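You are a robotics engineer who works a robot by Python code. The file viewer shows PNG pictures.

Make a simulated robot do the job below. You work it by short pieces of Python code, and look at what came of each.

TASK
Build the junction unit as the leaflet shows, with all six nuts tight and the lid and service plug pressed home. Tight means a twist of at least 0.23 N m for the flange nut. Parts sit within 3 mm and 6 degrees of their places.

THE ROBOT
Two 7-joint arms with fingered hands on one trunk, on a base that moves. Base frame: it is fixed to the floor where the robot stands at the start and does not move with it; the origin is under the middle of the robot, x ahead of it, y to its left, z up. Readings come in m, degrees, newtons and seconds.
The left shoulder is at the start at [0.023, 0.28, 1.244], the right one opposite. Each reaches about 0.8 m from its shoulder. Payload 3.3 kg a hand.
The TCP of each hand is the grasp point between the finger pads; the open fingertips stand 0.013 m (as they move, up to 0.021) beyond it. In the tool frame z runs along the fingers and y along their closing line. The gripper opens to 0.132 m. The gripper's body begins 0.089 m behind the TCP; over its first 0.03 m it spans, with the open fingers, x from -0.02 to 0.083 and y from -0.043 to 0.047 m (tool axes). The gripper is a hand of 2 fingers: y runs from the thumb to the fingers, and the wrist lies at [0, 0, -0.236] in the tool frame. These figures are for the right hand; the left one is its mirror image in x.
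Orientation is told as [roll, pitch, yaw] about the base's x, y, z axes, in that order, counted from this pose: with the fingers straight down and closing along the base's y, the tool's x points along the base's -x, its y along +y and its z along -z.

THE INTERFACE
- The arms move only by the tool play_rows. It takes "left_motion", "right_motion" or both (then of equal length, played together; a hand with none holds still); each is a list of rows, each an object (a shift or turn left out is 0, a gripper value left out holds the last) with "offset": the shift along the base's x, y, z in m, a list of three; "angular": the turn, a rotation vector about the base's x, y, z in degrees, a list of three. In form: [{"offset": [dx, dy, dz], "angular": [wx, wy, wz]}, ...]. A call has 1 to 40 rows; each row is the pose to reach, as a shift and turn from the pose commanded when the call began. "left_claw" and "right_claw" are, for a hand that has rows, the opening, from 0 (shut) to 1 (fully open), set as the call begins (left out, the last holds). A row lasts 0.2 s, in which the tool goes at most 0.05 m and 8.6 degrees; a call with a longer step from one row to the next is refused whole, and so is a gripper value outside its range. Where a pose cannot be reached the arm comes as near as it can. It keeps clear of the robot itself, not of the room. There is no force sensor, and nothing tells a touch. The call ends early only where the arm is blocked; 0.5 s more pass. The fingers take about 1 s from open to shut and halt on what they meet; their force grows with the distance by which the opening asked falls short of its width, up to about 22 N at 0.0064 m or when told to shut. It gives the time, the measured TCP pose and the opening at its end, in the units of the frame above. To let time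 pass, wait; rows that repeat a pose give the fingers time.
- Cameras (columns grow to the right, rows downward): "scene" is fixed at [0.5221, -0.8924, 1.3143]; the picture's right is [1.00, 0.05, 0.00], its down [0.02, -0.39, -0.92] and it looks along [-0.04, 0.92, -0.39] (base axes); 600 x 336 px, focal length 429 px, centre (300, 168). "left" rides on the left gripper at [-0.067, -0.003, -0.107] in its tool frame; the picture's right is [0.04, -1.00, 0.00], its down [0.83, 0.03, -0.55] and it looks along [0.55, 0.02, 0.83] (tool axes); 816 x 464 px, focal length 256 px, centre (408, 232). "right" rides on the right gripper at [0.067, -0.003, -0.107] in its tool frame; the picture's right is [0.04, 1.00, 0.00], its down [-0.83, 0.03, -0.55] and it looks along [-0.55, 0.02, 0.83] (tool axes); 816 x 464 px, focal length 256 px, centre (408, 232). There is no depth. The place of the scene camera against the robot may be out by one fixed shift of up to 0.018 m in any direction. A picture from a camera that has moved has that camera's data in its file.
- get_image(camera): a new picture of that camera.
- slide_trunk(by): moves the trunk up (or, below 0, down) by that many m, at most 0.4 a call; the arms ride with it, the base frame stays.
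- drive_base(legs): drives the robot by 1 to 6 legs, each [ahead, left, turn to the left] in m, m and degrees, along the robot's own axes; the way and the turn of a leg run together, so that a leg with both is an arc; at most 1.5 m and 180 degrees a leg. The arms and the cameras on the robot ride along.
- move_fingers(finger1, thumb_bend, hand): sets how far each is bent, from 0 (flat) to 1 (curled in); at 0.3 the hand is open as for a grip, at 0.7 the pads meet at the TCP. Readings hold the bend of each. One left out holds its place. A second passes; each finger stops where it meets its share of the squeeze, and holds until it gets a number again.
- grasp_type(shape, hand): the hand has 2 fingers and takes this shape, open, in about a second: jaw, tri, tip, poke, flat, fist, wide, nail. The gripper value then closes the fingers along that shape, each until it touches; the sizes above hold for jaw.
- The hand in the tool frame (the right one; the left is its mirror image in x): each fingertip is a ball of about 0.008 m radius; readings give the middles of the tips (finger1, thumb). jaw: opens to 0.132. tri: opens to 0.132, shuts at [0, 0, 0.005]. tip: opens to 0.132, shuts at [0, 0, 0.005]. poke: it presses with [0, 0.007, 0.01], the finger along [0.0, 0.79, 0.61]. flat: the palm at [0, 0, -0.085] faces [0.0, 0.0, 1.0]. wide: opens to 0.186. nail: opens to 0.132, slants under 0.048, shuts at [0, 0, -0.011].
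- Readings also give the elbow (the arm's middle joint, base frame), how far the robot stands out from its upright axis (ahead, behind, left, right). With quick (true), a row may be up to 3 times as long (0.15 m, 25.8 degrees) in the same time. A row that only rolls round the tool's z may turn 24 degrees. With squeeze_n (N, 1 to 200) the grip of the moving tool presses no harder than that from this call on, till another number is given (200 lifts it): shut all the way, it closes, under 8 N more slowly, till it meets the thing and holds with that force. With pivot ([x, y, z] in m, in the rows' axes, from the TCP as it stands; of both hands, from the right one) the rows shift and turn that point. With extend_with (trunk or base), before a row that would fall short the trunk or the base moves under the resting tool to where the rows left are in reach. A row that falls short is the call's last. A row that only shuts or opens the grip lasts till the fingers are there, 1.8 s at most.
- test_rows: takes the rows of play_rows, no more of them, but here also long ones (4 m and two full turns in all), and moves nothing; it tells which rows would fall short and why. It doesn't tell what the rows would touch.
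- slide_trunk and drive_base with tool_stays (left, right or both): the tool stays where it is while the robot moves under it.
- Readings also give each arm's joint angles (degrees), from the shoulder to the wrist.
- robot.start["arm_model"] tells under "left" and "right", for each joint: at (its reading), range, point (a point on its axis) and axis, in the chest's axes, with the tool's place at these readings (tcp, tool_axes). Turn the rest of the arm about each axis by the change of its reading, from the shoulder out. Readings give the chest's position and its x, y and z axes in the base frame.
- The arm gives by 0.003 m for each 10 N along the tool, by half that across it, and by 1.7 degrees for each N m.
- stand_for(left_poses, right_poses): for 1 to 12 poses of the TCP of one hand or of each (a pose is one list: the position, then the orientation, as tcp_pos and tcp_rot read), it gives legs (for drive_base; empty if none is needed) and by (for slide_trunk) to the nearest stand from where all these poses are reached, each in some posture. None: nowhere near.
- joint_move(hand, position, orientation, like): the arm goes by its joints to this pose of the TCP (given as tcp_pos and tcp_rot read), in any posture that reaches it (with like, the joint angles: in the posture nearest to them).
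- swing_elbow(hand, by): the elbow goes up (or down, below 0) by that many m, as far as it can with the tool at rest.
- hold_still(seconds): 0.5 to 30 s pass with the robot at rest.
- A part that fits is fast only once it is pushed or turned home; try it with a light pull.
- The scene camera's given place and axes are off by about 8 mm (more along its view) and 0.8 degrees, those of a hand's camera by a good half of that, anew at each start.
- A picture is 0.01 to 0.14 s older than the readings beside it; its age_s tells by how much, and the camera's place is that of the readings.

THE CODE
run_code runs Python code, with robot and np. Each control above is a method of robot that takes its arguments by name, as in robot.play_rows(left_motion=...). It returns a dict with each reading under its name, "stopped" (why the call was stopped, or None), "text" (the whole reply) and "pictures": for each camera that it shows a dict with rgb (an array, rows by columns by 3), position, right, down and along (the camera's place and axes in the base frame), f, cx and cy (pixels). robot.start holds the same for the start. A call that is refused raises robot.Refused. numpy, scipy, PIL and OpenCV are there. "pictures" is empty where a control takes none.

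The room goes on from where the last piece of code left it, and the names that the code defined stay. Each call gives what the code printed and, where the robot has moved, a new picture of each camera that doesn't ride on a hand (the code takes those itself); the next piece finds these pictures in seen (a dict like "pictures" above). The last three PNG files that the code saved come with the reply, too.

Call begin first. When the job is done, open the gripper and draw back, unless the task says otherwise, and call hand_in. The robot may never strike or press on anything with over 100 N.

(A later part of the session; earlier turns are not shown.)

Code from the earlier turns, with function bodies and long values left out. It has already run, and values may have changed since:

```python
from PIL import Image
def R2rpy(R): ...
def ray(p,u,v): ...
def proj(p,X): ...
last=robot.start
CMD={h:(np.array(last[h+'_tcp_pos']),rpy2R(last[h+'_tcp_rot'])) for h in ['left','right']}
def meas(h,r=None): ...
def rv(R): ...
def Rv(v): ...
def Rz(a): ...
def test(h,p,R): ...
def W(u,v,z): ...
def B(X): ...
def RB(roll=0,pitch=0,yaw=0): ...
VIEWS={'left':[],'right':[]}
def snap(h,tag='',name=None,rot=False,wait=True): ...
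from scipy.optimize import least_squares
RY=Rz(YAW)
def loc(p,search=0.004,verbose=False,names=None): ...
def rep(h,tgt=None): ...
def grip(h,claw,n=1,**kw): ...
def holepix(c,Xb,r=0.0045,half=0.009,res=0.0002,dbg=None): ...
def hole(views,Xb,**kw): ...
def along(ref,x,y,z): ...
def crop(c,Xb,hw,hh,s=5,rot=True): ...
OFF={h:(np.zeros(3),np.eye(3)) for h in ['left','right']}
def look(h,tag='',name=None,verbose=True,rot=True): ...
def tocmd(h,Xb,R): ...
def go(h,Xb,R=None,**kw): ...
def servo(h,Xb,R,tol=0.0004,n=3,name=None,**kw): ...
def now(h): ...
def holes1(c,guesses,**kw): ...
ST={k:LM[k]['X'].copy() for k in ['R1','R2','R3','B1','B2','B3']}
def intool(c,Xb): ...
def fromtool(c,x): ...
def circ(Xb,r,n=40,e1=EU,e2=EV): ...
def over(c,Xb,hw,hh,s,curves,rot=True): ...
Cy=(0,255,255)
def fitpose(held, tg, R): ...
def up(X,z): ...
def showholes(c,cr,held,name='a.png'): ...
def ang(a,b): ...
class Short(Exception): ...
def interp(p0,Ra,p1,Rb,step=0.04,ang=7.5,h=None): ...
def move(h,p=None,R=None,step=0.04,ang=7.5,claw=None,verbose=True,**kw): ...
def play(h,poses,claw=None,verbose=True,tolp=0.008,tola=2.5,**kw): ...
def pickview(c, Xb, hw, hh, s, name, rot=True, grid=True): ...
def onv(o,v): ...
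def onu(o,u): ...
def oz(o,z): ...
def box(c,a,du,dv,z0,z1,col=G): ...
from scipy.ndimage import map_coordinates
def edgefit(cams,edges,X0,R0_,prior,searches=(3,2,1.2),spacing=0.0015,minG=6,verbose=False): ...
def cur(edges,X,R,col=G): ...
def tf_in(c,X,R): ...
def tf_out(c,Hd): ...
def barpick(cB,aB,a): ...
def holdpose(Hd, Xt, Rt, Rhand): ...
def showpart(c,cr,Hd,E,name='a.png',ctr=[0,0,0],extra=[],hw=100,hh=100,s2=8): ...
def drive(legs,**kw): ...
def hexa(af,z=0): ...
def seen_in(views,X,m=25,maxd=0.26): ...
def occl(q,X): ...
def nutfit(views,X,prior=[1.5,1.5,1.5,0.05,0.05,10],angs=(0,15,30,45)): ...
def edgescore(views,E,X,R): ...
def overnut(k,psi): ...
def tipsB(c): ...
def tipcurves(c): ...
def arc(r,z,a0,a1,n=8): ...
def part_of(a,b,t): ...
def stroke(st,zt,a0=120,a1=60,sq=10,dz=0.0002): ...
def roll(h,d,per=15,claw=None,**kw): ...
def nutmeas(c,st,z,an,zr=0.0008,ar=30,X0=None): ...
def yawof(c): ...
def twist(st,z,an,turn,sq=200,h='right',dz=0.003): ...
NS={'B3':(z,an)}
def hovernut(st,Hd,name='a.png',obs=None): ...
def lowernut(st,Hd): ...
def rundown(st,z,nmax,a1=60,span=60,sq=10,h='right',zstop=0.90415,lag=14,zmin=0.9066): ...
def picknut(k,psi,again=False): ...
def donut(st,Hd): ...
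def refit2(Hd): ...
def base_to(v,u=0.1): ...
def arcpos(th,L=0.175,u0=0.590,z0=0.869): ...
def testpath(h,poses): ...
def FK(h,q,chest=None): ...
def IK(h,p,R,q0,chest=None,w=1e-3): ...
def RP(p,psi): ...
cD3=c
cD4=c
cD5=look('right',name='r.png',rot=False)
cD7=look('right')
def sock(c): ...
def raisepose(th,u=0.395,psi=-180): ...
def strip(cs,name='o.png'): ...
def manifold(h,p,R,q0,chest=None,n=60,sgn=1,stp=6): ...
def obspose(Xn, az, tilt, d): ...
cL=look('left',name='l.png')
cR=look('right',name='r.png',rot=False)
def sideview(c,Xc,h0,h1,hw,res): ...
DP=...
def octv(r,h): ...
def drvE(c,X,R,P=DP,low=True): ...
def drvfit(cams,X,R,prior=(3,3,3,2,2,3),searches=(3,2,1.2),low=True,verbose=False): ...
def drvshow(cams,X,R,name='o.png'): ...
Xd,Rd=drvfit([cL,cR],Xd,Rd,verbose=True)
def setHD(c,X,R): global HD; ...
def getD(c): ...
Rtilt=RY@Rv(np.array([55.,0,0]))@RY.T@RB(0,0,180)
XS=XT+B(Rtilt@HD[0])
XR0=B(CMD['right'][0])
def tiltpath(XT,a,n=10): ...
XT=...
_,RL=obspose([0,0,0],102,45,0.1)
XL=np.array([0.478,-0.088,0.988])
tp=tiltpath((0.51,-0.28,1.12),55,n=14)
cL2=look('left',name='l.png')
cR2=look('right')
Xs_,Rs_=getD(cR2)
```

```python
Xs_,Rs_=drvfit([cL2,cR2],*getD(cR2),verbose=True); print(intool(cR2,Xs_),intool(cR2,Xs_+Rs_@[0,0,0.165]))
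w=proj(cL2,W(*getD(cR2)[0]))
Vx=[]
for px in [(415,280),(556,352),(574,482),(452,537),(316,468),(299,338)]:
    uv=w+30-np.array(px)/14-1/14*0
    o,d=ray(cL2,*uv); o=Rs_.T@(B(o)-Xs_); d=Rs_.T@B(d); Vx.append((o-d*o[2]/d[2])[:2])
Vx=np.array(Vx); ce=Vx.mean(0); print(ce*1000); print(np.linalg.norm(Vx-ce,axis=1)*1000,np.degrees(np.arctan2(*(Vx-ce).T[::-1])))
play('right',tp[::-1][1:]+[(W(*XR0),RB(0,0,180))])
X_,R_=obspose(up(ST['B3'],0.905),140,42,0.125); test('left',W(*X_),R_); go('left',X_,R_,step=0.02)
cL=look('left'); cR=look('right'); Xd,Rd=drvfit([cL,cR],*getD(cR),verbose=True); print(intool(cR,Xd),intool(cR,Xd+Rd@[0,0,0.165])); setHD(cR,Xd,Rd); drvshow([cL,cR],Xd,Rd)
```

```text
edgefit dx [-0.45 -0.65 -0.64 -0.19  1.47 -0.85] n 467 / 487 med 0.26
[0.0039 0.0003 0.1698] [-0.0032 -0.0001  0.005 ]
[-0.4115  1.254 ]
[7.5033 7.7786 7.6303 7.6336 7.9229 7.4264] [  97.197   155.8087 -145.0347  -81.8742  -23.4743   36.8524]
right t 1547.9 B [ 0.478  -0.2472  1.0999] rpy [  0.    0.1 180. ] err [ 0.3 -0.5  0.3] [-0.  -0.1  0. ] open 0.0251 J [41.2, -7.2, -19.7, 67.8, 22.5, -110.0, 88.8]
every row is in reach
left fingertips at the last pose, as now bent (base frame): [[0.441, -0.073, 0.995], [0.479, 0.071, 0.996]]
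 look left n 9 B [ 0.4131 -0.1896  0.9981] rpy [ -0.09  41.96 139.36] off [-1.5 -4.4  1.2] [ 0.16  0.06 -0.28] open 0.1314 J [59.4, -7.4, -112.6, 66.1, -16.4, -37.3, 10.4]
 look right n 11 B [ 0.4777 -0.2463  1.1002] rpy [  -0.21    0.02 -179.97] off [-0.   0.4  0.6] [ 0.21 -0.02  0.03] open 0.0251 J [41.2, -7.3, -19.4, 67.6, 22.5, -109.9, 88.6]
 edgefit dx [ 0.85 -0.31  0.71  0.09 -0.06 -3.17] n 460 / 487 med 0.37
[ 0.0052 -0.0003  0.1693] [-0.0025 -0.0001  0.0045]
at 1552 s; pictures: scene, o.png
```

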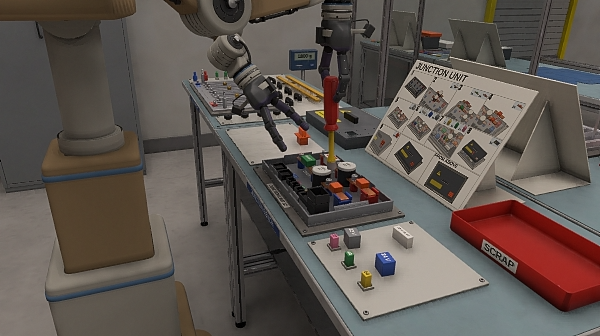

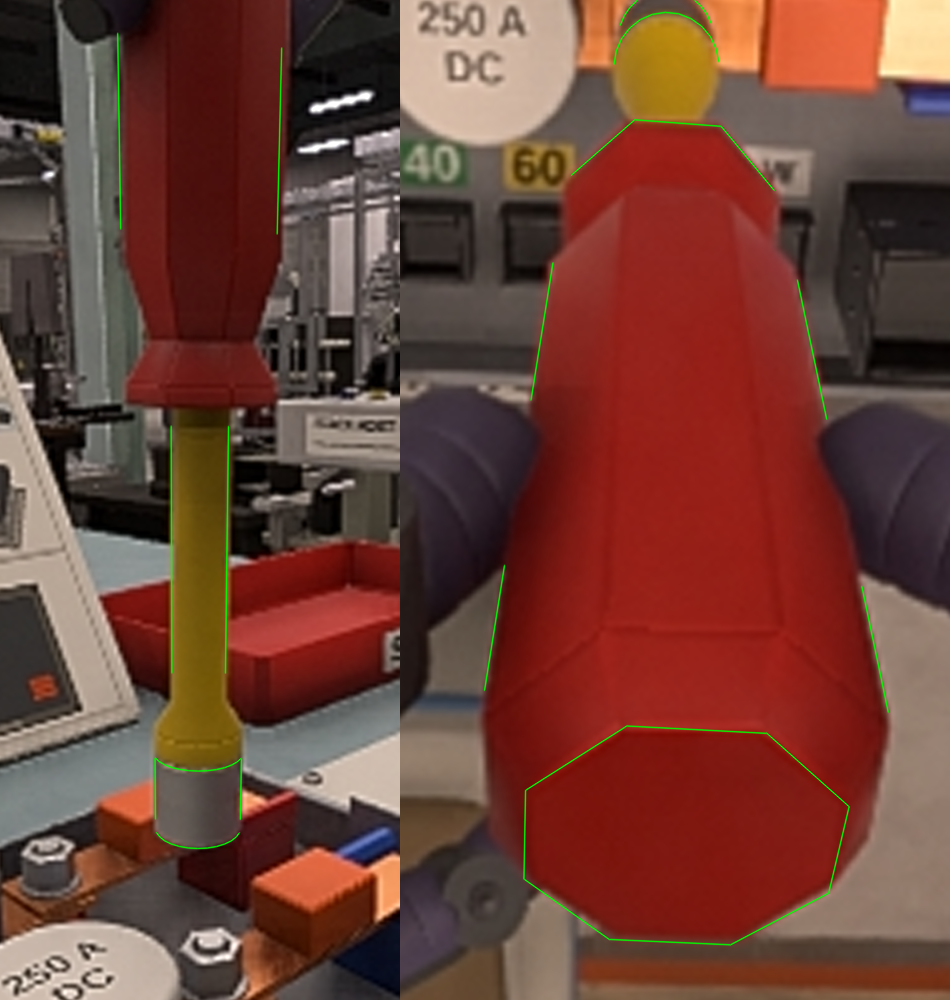

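```python
def samp(Ed,c):
    P=[];T=[]
    for pl in Ed:
        for a,b in zip(pl[:-1],pl[1:]):
            n=1 if len(pl)==13 else (8 if len(pl)>2 else 16)
            for s in (np.arange(n)+.5)/n*(1 if n==1 else 0.8)+(0 if n==1 else 0.1): P.append(a+(b-a)*s); T.append((b-a)/np.linalg.norm(b-a))
    return np.array(P),np.array(T)
def findedge(c,Pw,Tw,sr,minG=5):
    im=c['rgb'].astype(np.float32); uv=proj(c,Pw@RY.T); t=proj(c,(Pw+Tw*1e-4)@RY.T)-uv; t/=np.linalg.norm(t,axis=1)[:,None]+1e-12; nn=np.c_[-t[:,1],t[:,0]]
    s=np.arange(-sr-1,sr+1.01,0.25); prof=0
    for o in (-0.7,0,0.7):
        q=uv[:,None]+s[None,:,None]*nn[:,None]+o*t[:,None]-0.5
        prof=prof+np.stack([map_coordinates(im[...,ch],[q[...,1],q[...,0]],order=1,mode='nearest') for ch in range(3)],-1)/3
    g=np.linalg.norm(prof[:,4:]-prof[:,:-4],axis=2); ss=s[2:-2]
    j=np.argmax(g[:,1:-1],1)+1; r_=np.arange(len(j)); a,b,d=g[r_,j-1],g[r_,j],g[r_,j+1]
    ok=(b>=a)&(b>=d)&(b>minG); off=ss[j]+0.25*np.clip(0.5*(a-d)/(a-2*b+d-1e-9),-1,1)
    return uv+off[:,None]*nn,nn,ok
pairs=[(VIEWS['left'],)]
sets=[[cL,cR],[cL2,cR2]]
ps=[getD(s_[1]) for s_ in sets]; ps=[drvfit(s_,*p_) for s_,p_ in zip(sets,ps)]
keys=['rs','hs','ry','rsh','hc','rc','rh','he','re']
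for it in range(4):
    data=[[findedge(c,*(lambda PT:(X+PT[0]@R.T,PT[1]@R.T))(samp(drvE(c,X,R),c)),2 if it<2 else 1.3) for c in s_] for s_,(X,R) in zip(sets,ps)]
    def res(y):
        P=dict(DP); 
        for k,kk in enumerate(keys): P[kk]=DP[kk]+y[k]/1000
        out=[y[:9]/1.0]
        for i,(s_,(X,R)) in enumerate(zip(sets,ps)):
            z=y[9+6*i:15+6*i]; X2_=X+z[:3]/1000; R2_=Rv(z[3:])@R
            for c,(m,nn,ok) in zip(s_,data[i]):
                Pp,_=samp(drvE(c,X,R,P),c); out.append((np.sum((proj(c,(X2_+Pp@R2_.T)@RY.T)-m)*nn,1)*ok)/0.3)
        return np.concatenate(out)
    s=least_squares(res,np.zeros(21),loss='cauchy',max_nfev=10); y=s.x
    for k,kk in enumerate(keys): DP[kk]+=y[k]/1000
    ps=[(X+y[9+6*i:12+6*i]/1000,Rv(y[12+6*i:15+6*i])@R) for i,(X,R) in enumerate(ps)]
    print({k:round(DP[k]*1000,2) for k in keys},np.median(np.abs(s.fun))*0.3)
for s_,(X,R) in zip(sets,ps): print(intool(s_[1],X),intool(s_[1],X+R@[0,0,0.165]),rv(s_[1]['true'][1].T@RY@R@np.diag([1,-1,-1.])))
Xd,Rd=ps[0]; setHD(cR,Xd,Rd); drvshow([cL,cR],Xd,Rd)
```

```text
{'rs': np.float64(9.76), 'hs': np.float64(18.6), 'ry': np.float64(10.02), 'rsh': np.float64(6.1), 'hc': np.float64(92.94), 'rc': np.float64(15.69), 'rh': np.float64(16.08), 'he': np.float64(205.93), 're': np.float64(12.03)} 0.21147937313473356
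{'rs': np.float64(9.76), 'hs': np.float64(18.6), 'ry': np.float64(10.07), 'rsh': np.float64(6.07), 'hc': np.float64(92.66), 'rc': np.float64(15.62), 'rh': np.float64(16.07), 'he': np.float64(205.9), 're': np.float64(12.05)} 0.19711203749449005
{'rs': np.float64(9.77), 'hs': np.float64(18.57), 'ry': np.float64(10.08), 'rsh': np.float64(6.08), 'hc': np.float64(92.55), 'rc': np.float64(15.62), 'rh': np.float64(16.09), 'he': np.float64(205.84), 're': np.float64(12.05)} 0.18674924658172204
{'rs': np.float64(9.78), 'hs': np.float64(18.56), 'ry': np.float64(10.07), 'rsh': np.float64(6.07), 'hc': np.float64(92.42), 'rc': np.float64(15.62), 'rh': np.float64(16.09), 'he': np.float64(205.76), 're': np.float64(12.08)} 0.19572011347162124
[ 0.005  -0.0005  0.1688] [-0.0041  0.      0.004 ] [0.2152 3.167  0.4963]
[0.0041 0.0004 0.1685] [-0.0041 -0.0001  0.0037] [-0.1308  2.8317  1.2545]
at 1552 s; pictures: o.png
```

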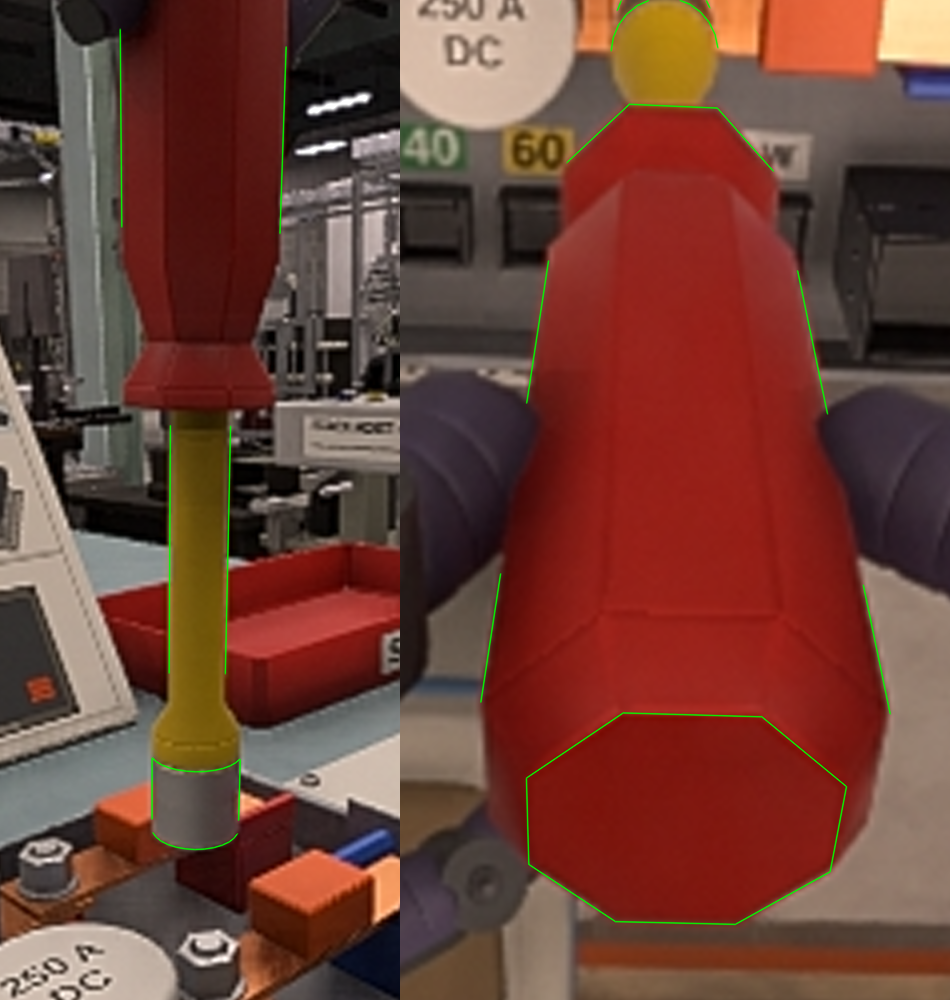

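```python
Rl=np.c_[[0,0,1.],[0,1.,0],[-1.,0,0]]; print(np.linalg.det(Rl))
Xl=np.array([0.562,-0.689,0.8688])
for cs in ([cD3,cD4],[cD5]):
    X_,R_=drvfit(cs,Xl,Rl,prior=(4,3,3,2,2,2),verbose=True); X_,R_=drvfit(cs,X_,R_,prior=(4,3,3,2,2,2),verbose=True)
    print(X_,X_+R_@[0,0,0.2],intool(cs[-1],X_),intool(cs[-1],X_+R_@[0,0,0.165]))
X7,R7=drvfit([cD7],X_+[0,0,-0.004],Rv(np.array([0,5.,0]))@R_,prior=(3,3,3,2,2,2),searches=(5,3,2,1.2),verbose=True); print(X7,intool(cD7,X7),intool(cD7,X7+R7@[0,0,0.165]))
Image.fromarray(np.hstack([over(k,fromtool(k,[0,0,0.012]),55,105,4.5,cur(drvE(k,a,b),a,b),rot=False) for k,a,b in [(cD5,X_,R_),(cD7,X7,R7),(cR,Xd,Rd)]])).save('o.png')
```

```text
1.0
 edgefit dx [ 2.39  0.23 -3.63  0.49 -0.28  0.18] n 426 / 474 med 0.28
 edgefit dx [ 0.01  0.    0.   -0.37 -0.01  0.01] n 423 / 474 med 0.28
[ 0.5644 -0.6888  0.8652] [ 0.3644 -0.6894  0.8641] [ 0.0128 -0.0017  0.1695] [-0.0046 -0.0006  0.0055]
 edgefit dx [ 0.64  1.02 -3.73  2.43 -0.02  0.56] n 228 / 237 med 0.29
 edgefit dx [-0.03 -0.02 -0.02  0.2   0.02 -0.01] n 227 / 237 med 0.29
[ 0.5626 -0.688   0.865 ] [ 0.3626 -0.6899  0.865 ] [ 0.0125 -0.0023  0.1675] [-0.0041 -0.0002  0.0033]
 edgefit dx [-0.56  0.67  2.4  -0.08 -0.49 -0.04] n 232 / 237 med 0.22
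[ 0.5621 -0.6873  0.8635] [ 0.0006 -0.0023  0.1679] [-0.0042 -0.0001  0.003 ]
at 1552 s; pictures: o.png
```

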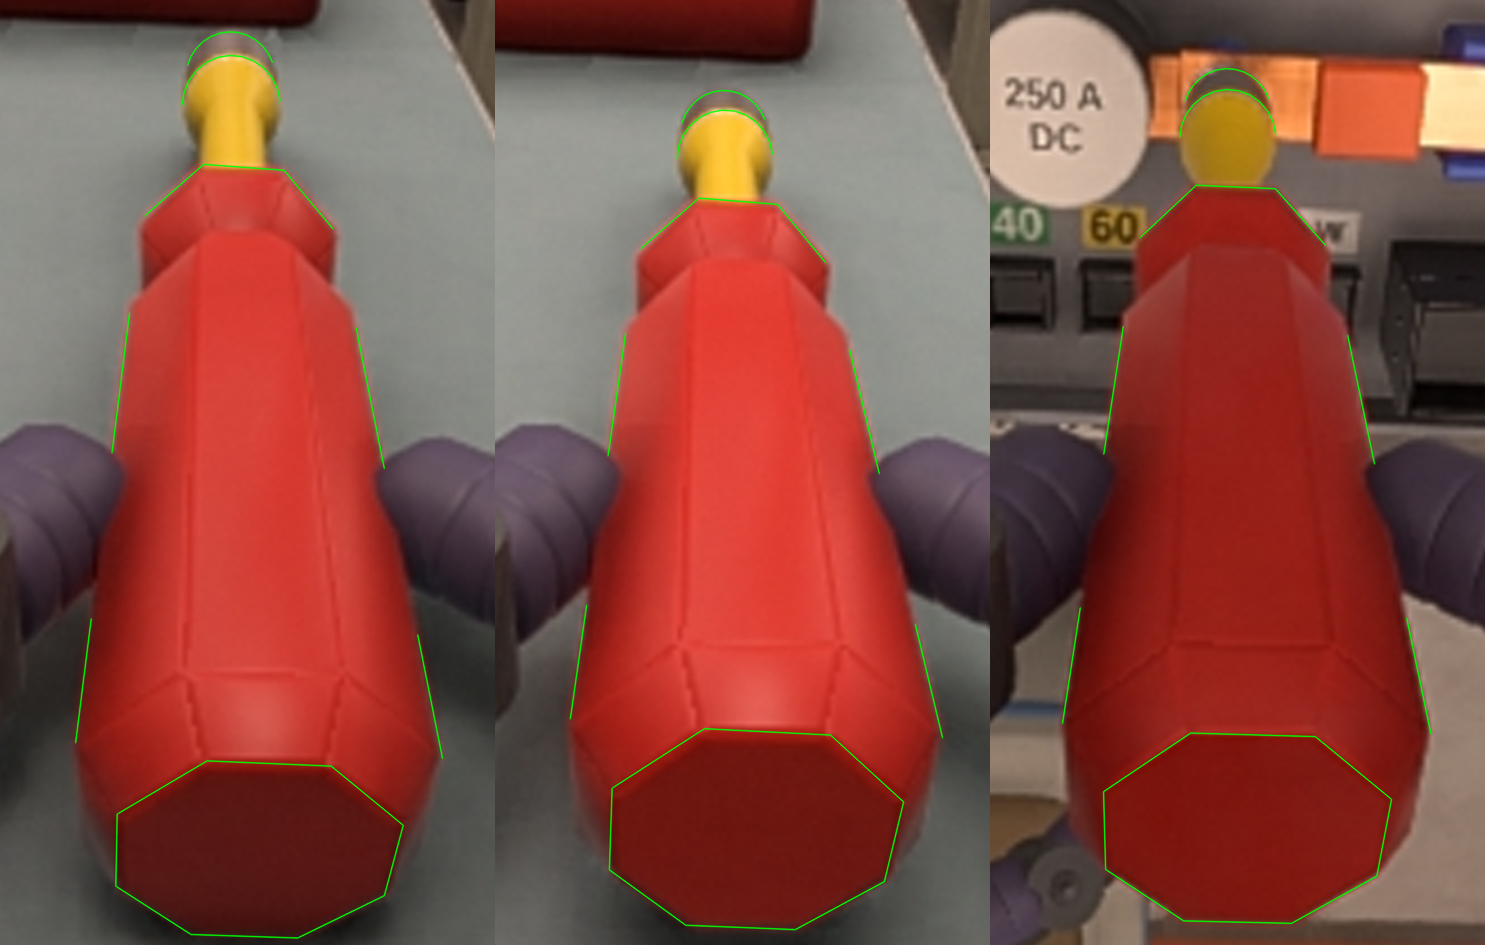

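```python
for k in NS: print(k,NS[k],[nutmeas(c_,k,NS[k][0],NS[k][1],0.0004,12) for c_ in (cL,cL2,cR)])
def both(low=True,verbose=False,show=None):
    global cL,cR,Xd,Rd
    cR=look('right',verbose=False); q=snap('left',wait=False); cL=loc(q); t,R=cL['true']; OFF['left']=(t-CMD['left'][0],R@CMD['left'][1].T)
    Xd,Rd=drvfit([cL,cR],*getD(cR),low=low,verbose=verbose); setHD(cR,Xd,Rd)
    if show: drvshow([cL,cR],Xd,Rd,show)
    return Xd,Rd
def drep(st,tag=''):
    print(tag,'sock-stud mm',np.round((Xd[:2]-ST[st][:2])*1000,2),'z',round(Xd[2],4),'tilt',np.round(np.degrees(Rd[:2,2]),2),'hex',round((np.degrees(np.arctan2(Rd[1,0],Rd[0,0]))+37.5)%60,1),'in tool',np.round(HD[0]*1000,1),'pinch',np.round((HD[0]+HD[1]@[0,0,0.165])[:2]*1000,1),'n',cL['n'],cR['n'],'J7',last['right_joint angles'][6])
def drvpose(Xs,yawd):
    # hand pose that stands the driver upright at Xs with its frame at yawd
    R=RY@Rz(yawd)@HD[1].T
    return np.array(Xs)-B(R@HD[0]),R
def goD(Xs,yawd,**kw):
    kw.setdefault('step',0.004); return go('right',*drvpose(Xs,yawd),**kw)
goD(up(ST['B3'],0.915),17,ang=5); both(show='o.png'); drep('B3')
```

```text
B3 (0.9036, 54.5) [(0.9033, 59.0), (0.9043, 65.5), (0.9043, 43.5)]
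R3 (0.9039, 66.0) [(0.9038, 64.0), (0.9044, 56.0), (0.9032, 77.0)]
B2 (0.904, 70.0) [(0.9034, 69.0), (0.9034, 69.0), (0.9033, 69.0)]
R2 (0.904, 66.0) [(0.9038, 68.0), (0.9042, 65.0), (0.9039, 64.0)]
R1 (0.9036, 66.5) [(0.9037, 66.5), (0.904, 65.0), (0.9036, 63.5)]
B1 (0.904, 66.5) [(0.904, 65.0), (0.9046, 67.0), (0.904, 66.5)]
 sock-stud mm [ 0.96 -0.26] z 0.9148 tilt [-0.13 -0.02] hex 54.4 in tool [  5.8  -0.8 168.5] pinch [-3.8  0. ] n 9 10 J7 77.0
at 1554 s; pictures: scene, o.png
```

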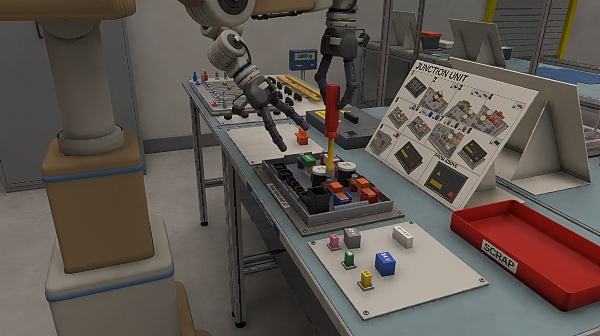

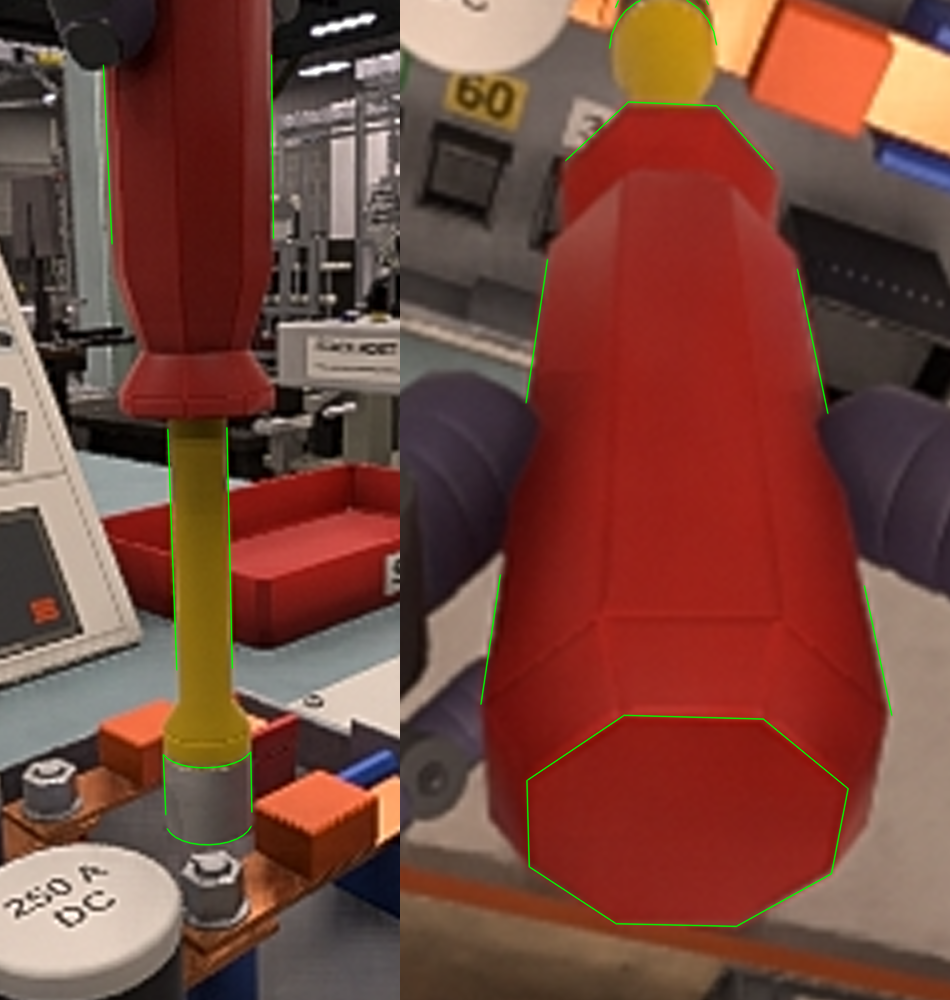

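```python
def sockshow(st,name='o.png',extra=[]):
    X=up(ST[st],0.905)
    a=over(cL,X,32,32,12,cur(drvE(cL,Xd,Rd),Xd,Rd)+[(up(ST[st],0.8945)+np.c_[0.0085*np.cos(np.linspace(0,6.283,30)),0.0085*np.sin(np.linspace(0,6.283,30)),np.zeros(30)],Cy)])
    b=crop(cL,X,32,32,12)
    Image.fromarray(np.hstack([a,b]+extra)).save(name)
def hover(st,z,yawd,tol=0.0003,n=6):
    for i in range(n):
        goD(up(ST[st],z),yawd); both(); drep(st,'hover')
        if np.linalg.norm(Xd[:2]-ST[st][:2])<tol: break
hover('B3',0.9065,18.5); sockshow('B3')
```

```text
hover sock-stud mm [0.24 0.22] z 0.9065 tilt [ 0.06 -0.03] hex 56.2 in tool [  5.7  -0.6 168.4] pinch [-3.8  0.1] n 9 10 J7 75.9
hover sock-stud mm [-0.09 -0.3 ] z 0.9061 tilt [-0.02 -0.05] hex 56.0 in tool [  5.8  -0.7 168.6] pinch [-3.9  0. ] n 9 11 J7 75.8
hover sock-stud mm [-0.08  0.24] z 0.9071 tilt [ 0.08 -0.05] hex 55.9 in tool [  5.7  -0.7 168.4] pinch [-3.8  0. ] n 9 10 J7 75.9
at 1557 s; pictures: scene, o.png
```

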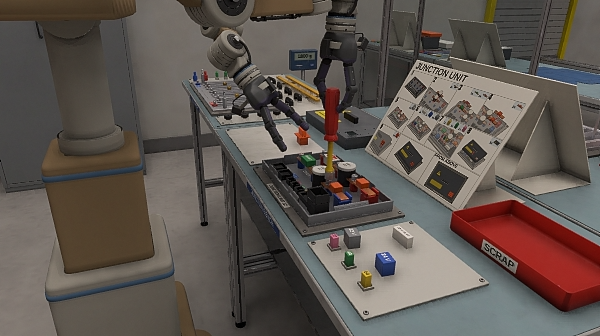

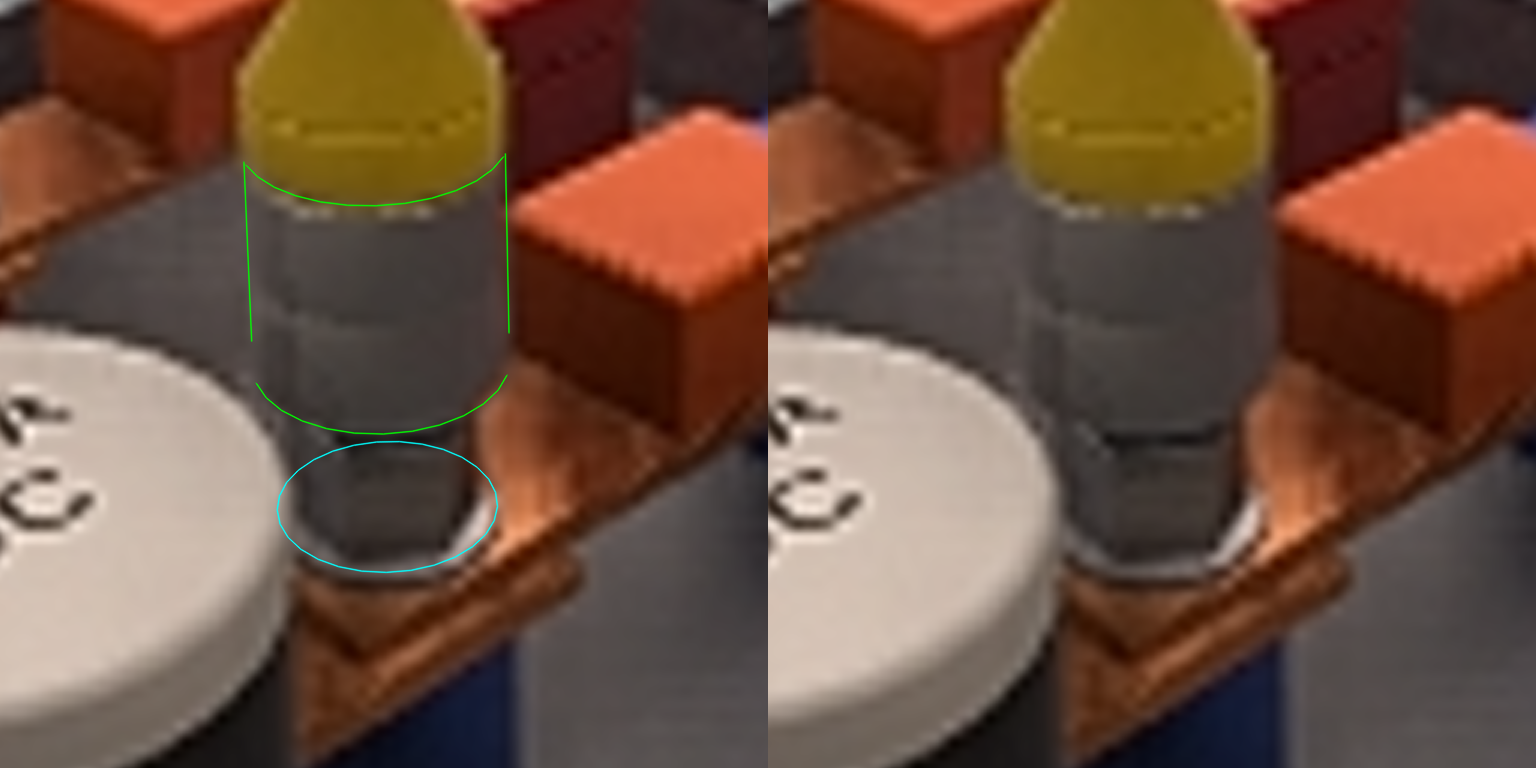

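```python
def dz(d,n=2,**kw):
    p,R=CMD['right']; return play('right',[(p+np.array([0,0,d*i/n]),R) for i in range(1,n+1)],verbose=False,**kw)
dz(0.9015-Xd[2],4); both(); drep('B3','down'); print(np.round(B(OFF['right'][0])*1000,1)); sockshow('B3')
```

```text
down sock-stud mm [-0.45  0.13] z 0.9013 tilt [-0.08 -0.11] hex 56.2 in tool [  6.   -0.7 168.6] pinch [-3.9  0.1] n 9 10 J7 75.8
[-0.  -0.4  0.3]
at 1558 s; pictures: scene, o.png
```

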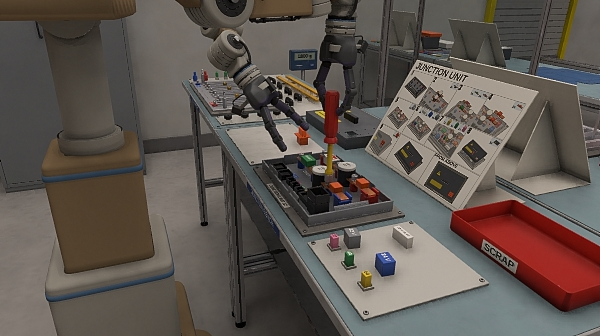

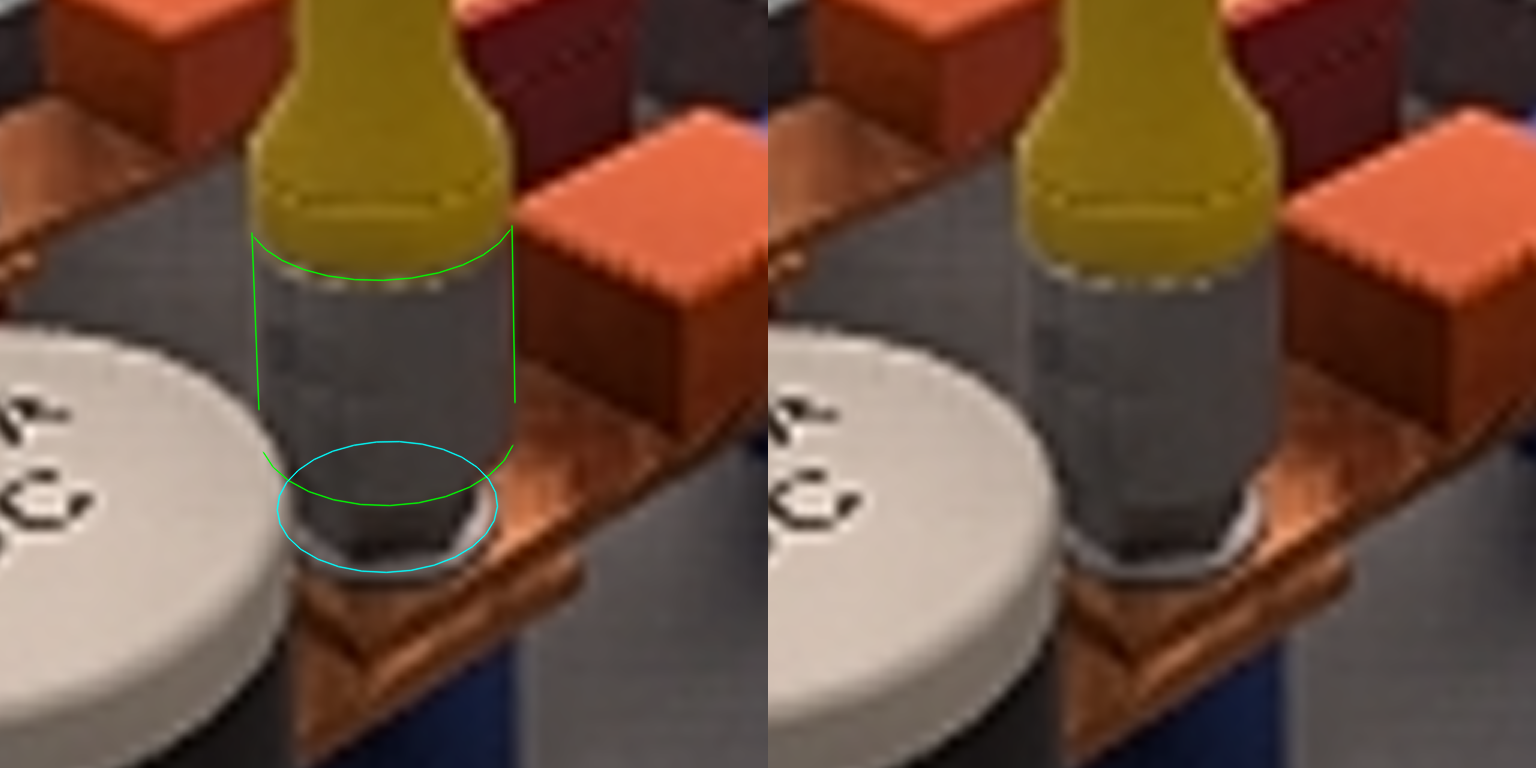

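```python
for d in (-0.003,-0.002,-0.001,-0.001,-0.001):
    z0=Xd[2]; dz(d,2); both(); drep('B3','down'); print('   off',np.round(B(OFF['right'][0])*1000,1))
    if z0-Xd[2]<-d-0.0007 and Xd[2]<0.899: break
sockshow('B3')
```

```text
down sock-stud mm [-0.02 -0.25] z 0.8983 tilt [-0.13 -0.2 ] hex 56.5 in tool [  6.3  -0.9 168.6] pinch [-4.  0.] n 9 10 J7 75.7
   off [ 0.3 -1.1  0.3]
down sock-stud mm [-0.39  0.16] z 0.8969 tilt [-0.05 -0.08] hex 56.2 in tool [  5.9  -0.7 168.5] pinch [-3.9  0. ] n 9 9 J7 75.7
   off [ 0.1 -0.3  0.8]
down sock-stud mm [-0.36  0.21] z 0.8954 tilt [-0.06 -0.05] hex 56.1 in tool [  6.1  -0.6 168.4] pinch [-3.9  0. ] n 9 10 J7 75.7
   off [ 0.1 -0.2  0.3]
down sock-stud mm [0.08 0.21] z 0.8949 tilt [0.13 0.01] hex 57.0 in tool [  5.5  -0.5 168.5] pinch [-3.9  0.1] n 9 10 J7 75.7
   off [1.1 0.  0.8]
down sock-stud mm [-0.23  0.26] z 0.8943 tilt [-0.05 -0.08] hex 57.1 in tool [  6.   -0.6 168.4] pinch [-3.9  0.1] n 9 11 J7 75.7
   off [ 0.3 -0.1  1.1]
at 1564 s; pictures: scene, o.png
```

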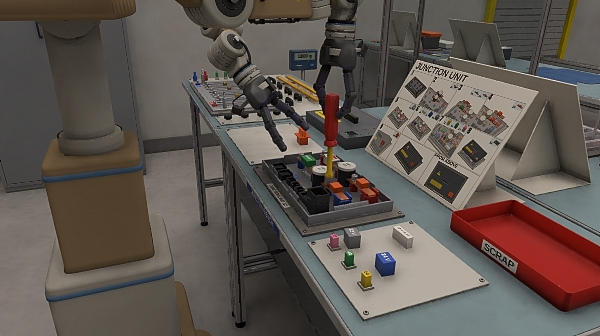

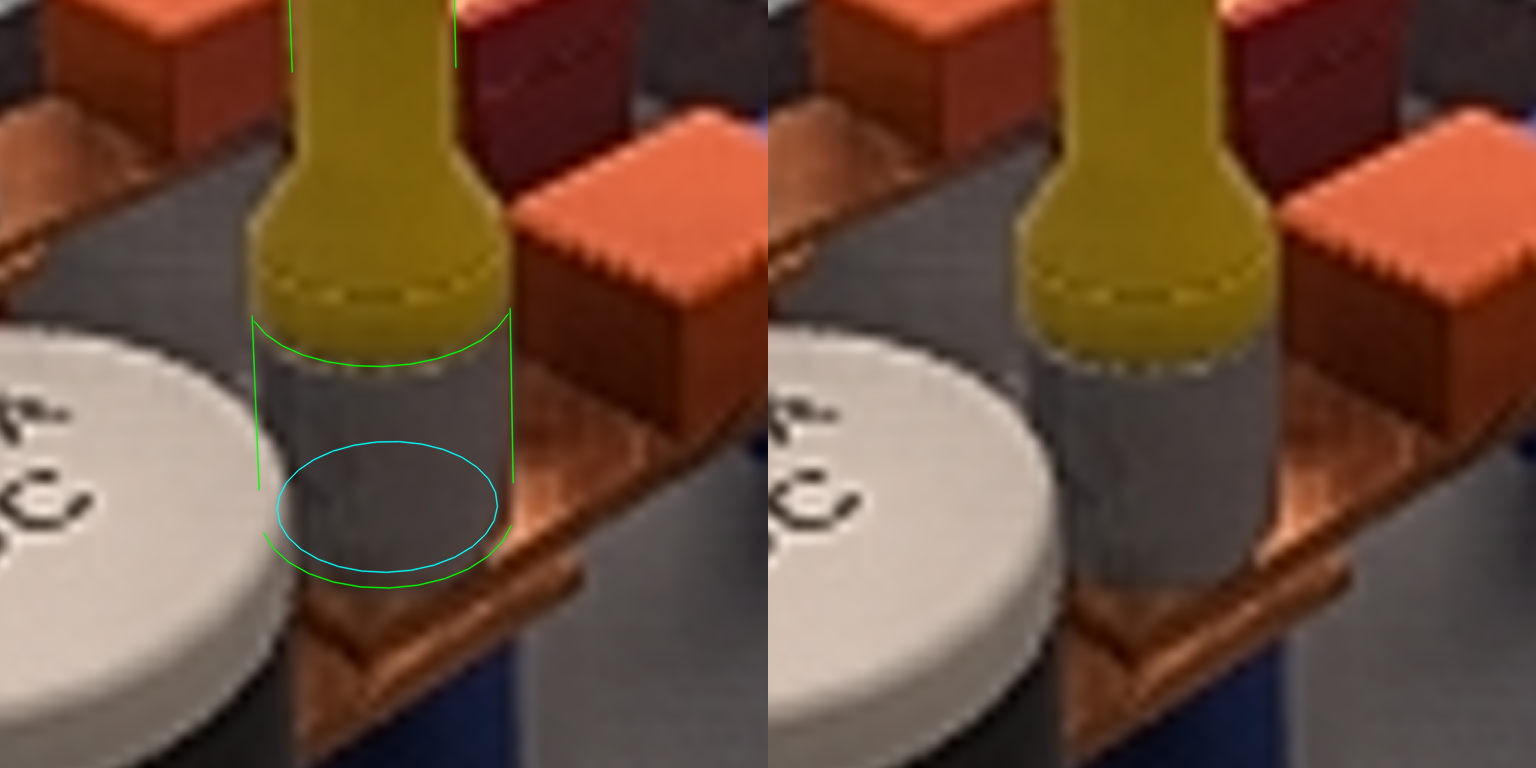

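```python
grip('right',0.037/0.132); both(show='o.png'); drep('B3','open'); print(last['right_opening'])
```

```text
open sock-stud mm [-0.24  0.26] z 0.8943 tilt [ 0.01 -0.07] hex 56.7 in tool [  6.   -0.6 168.1] pinch [-3.8  0.1] n 9 10 J7 75.7
0.0366
at 1566 s; pictures: scene, o.png
```

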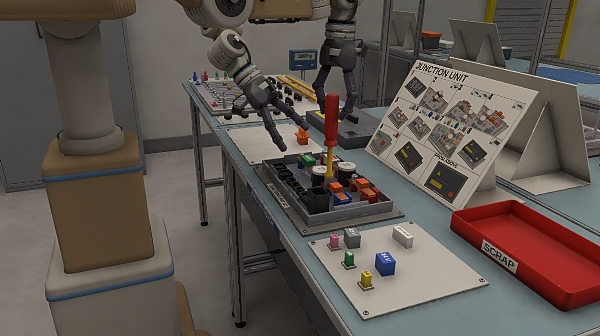

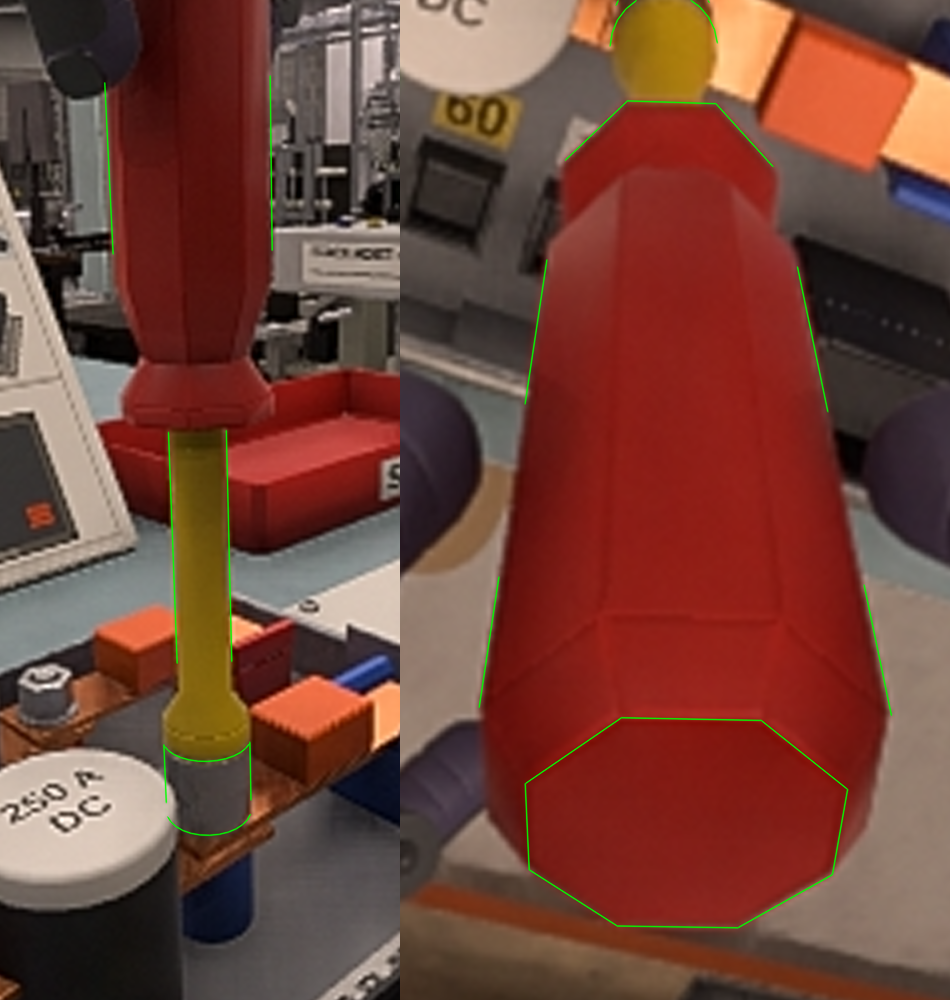

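```python
yd=np.degrees(np.arctan2(Rd[1,0],Rd[0,0])); Xk,Rk=Xd.copy(),Rd.copy()
c=servo('right',up(ST['B3'],0.8943+0.166),RB(0,0,180+yd),step=0.003,n=3); setHD(c,Xk,Rk)
both(); drep('B3','before')
grip('right',0.0,squeeze_n=200); both(show='o.png'); drep('B3','closed'); print(last['right_opening'],last['right_fingertips'])
```

```text
look right n 12 B [ 0.4781 -0.2435  1.0598] rpy [   0.25    0.2  -160.95] off [0.  0.3 0.4] [ 0.09 -0.15 -0.04] open 0.0366 J [38.7, -8.8, -15.8, 62.5, 14.1, -101.8, 75.3]
 look right n 12 B [ 0.4783 -0.2443  1.0602] rpy [  -0.01   -0.11 -160.69] off [-0.1  0.2  0.3] [ 0.06 -0.04  0.06] open 0.0366 J [39.0, -8.8, -15.3, 62.0, 13.9, -102.0, 74.9]
before sock-stud mm [-0.1   0.13] z 0.8942 tilt [-0.07  0.  ] hex 56.5 in tool [  0.3  -0.2 166. ] pinch [-0.1 -0.4] n 9 12 J7 74.9
closed sock-stud mm [-0.15  0.06] z 0.8942 tilt [ 0.29 -0.18] hex 57.0 in tool [ -0.5  -0.5 165.5] pinch [-0.1  0.1] n 9 13 J7 74.8
0.0258 [[0.0004, 0.0204, 0.0045], [-0.0001, -0.0195, 0.0039]]
at 1570 s; pictures: scene, o.png
```

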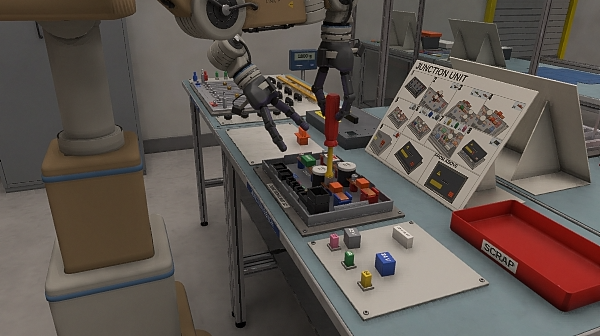

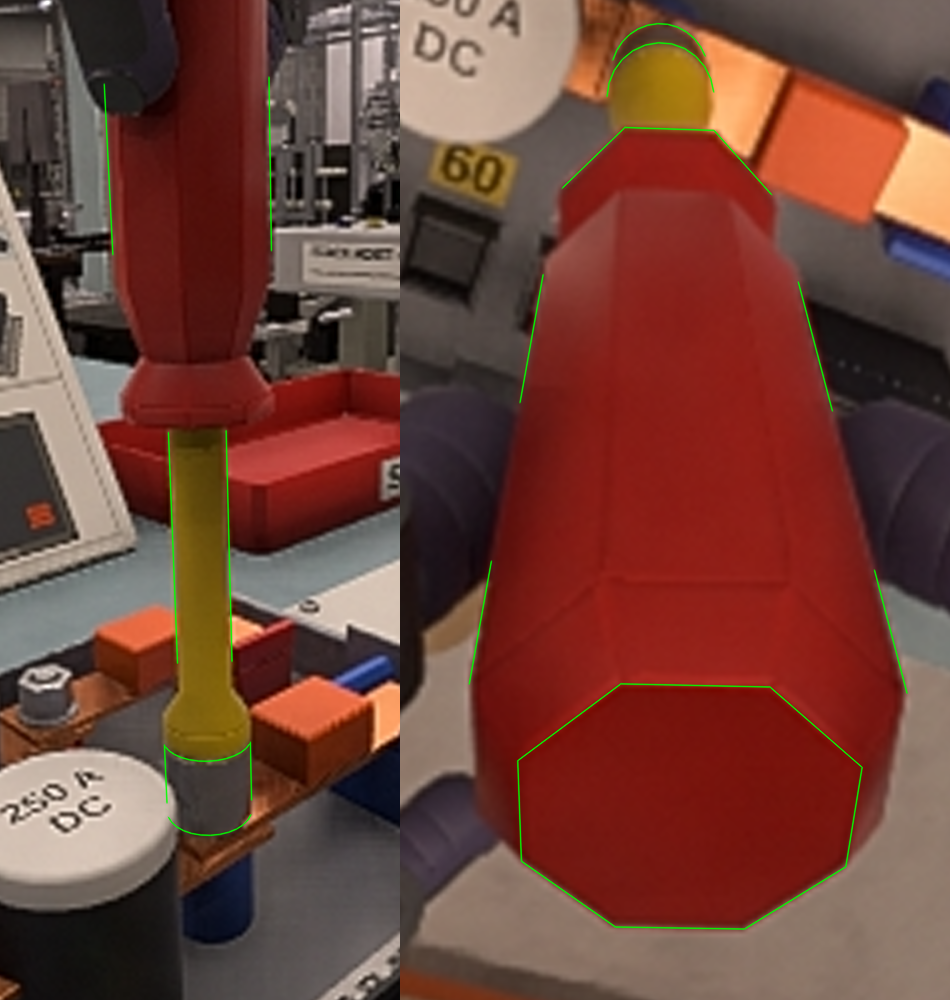

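```python
def wrap(a,m=360): return (a+m/2)%m-m/2
def tw_state():
    both(); yh=yawof(cR); yc=R2rpy(RY.T@CMD['right'][1])[2]; yd=np.degrees(np.arctan2(Rd[1,0],Rd[0,0]))
    return dict(cmd=yc,hand=yh,drv=yd,give=wrap(yh-yc),lag=wrap(yd+180-yh),open=last['right_opening'],J7=last['right_joint angles'][6],tilt=np.degrees(Rd[:2,2]),z=Xd[2],pinch=(HD[0]+HD[1]@[0,0,0.162])[:2]*1000,read=wrap(R2rpy(RY.T@meas('right')[1])[2]-yc),n=cR['n'])
def tw_print(s): print(' cmd %.1f hand %.2f drv %.1f give %.2f read %.2f lag %.1f open %.4f J7 %.1f z %.4f n %d'%(s['cmd'],s['hand'],s['drv'],s['give'],s['read'],s['lag'],s['open'],s['J7'],s['z'],s['n']),'tilt',np.round(s['tilt'],1),'pinch',np.round(s['pinch'],1),last['right_fingertips'])
s0=tw_state(); tw_print(s0); LOG={'B3':[s0]}
for k in range(6):
    roll('right',-4,per=4); s=tw_state(); tw_print(s); LOG['B3'].append(s)
    if s['lag']>6: break
drvshow([cL,cR],Xd,Rd)
```

```text
cmd -160.8 hand -160.68 drv 19.5 give 0.07 read 0.05 lag 0.2 open 0.0258 J7 74.8 z 0.8942 n 13 tilt [ 0.3 -0.2] pinch [-0.1  0.1] [[0.0004, 0.0204, 0.0045], [-0.0001, -0.0195, 0.0039]]
 cmd -164.8 hand -164.84 drv 14.7 give -0.09 read -0.05 lag -0.4 open 0.0258 J7 77.5 z 0.8943 n 12 tilt [0.1 0. ] pinch [-0.   0.1] [[0.0004, 0.0204, 0.0045], [-0.0001, -0.0195, 0.0039]]
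 cmd -168.8 hand -168.65 drv 11.4 give 0.10 read 0.15 lag 0.1 open 0.0258 J7 79.9 z 0.8941 n 12 tilt [ 0.2 -0.1] pinch [-0.2  0.1] [[0.0004, 0.0204, 0.0045], [-0.0001, -0.0195, 0.0039]]
 cmd -172.8 hand -172.43 drv 8.8 give 0.32 read 0.35 lag 1.3 open 0.0258 J7 82.3 z 0.8940 n 11 tilt [0.1 0.1] pinch [-0.3  0.1] [[0.0004, 0.0204, 0.0045], [-0.0001, -0.0195, 0.0039]]
 cmd -176.8 hand -176.36 drv 6.3 give 0.39 read 0.55 lag 2.7 open 0.0258 J7 84.7 z 0.8942 n 9 tilt [ 0.2 -0.1] pinch [-0.2  0.1] [[0.0004, 0.0204, 0.0045], [-0.0001, -0.0195, 0.0039]]
 cmd 179.2 hand 179.80 drv 1.4 give 0.55 read 0.45 lag 1.6 open 0.0258 J7 87.1 z 0.8941 n 10 tilt [-0.  -0.1] pinch [-0.3  0.1] [[0.0004, 0.0204, 0.0045], [-0.0001, -0.0195, 0.0039]]
 cmd 175.2 hand 175.55 drv -1.9 give 0.30 read 0.35 lag 2.5 open 0.0258 J7 89.8 z 0.8943 n 12 tilt [-0.   0.2] pinch [-0.1  0.1] [[0.0004, 0.0204, 0.0045], [-0.0001, -0.0195, 0.0039]]
at 1577 s; pictures: scene, o.png
```

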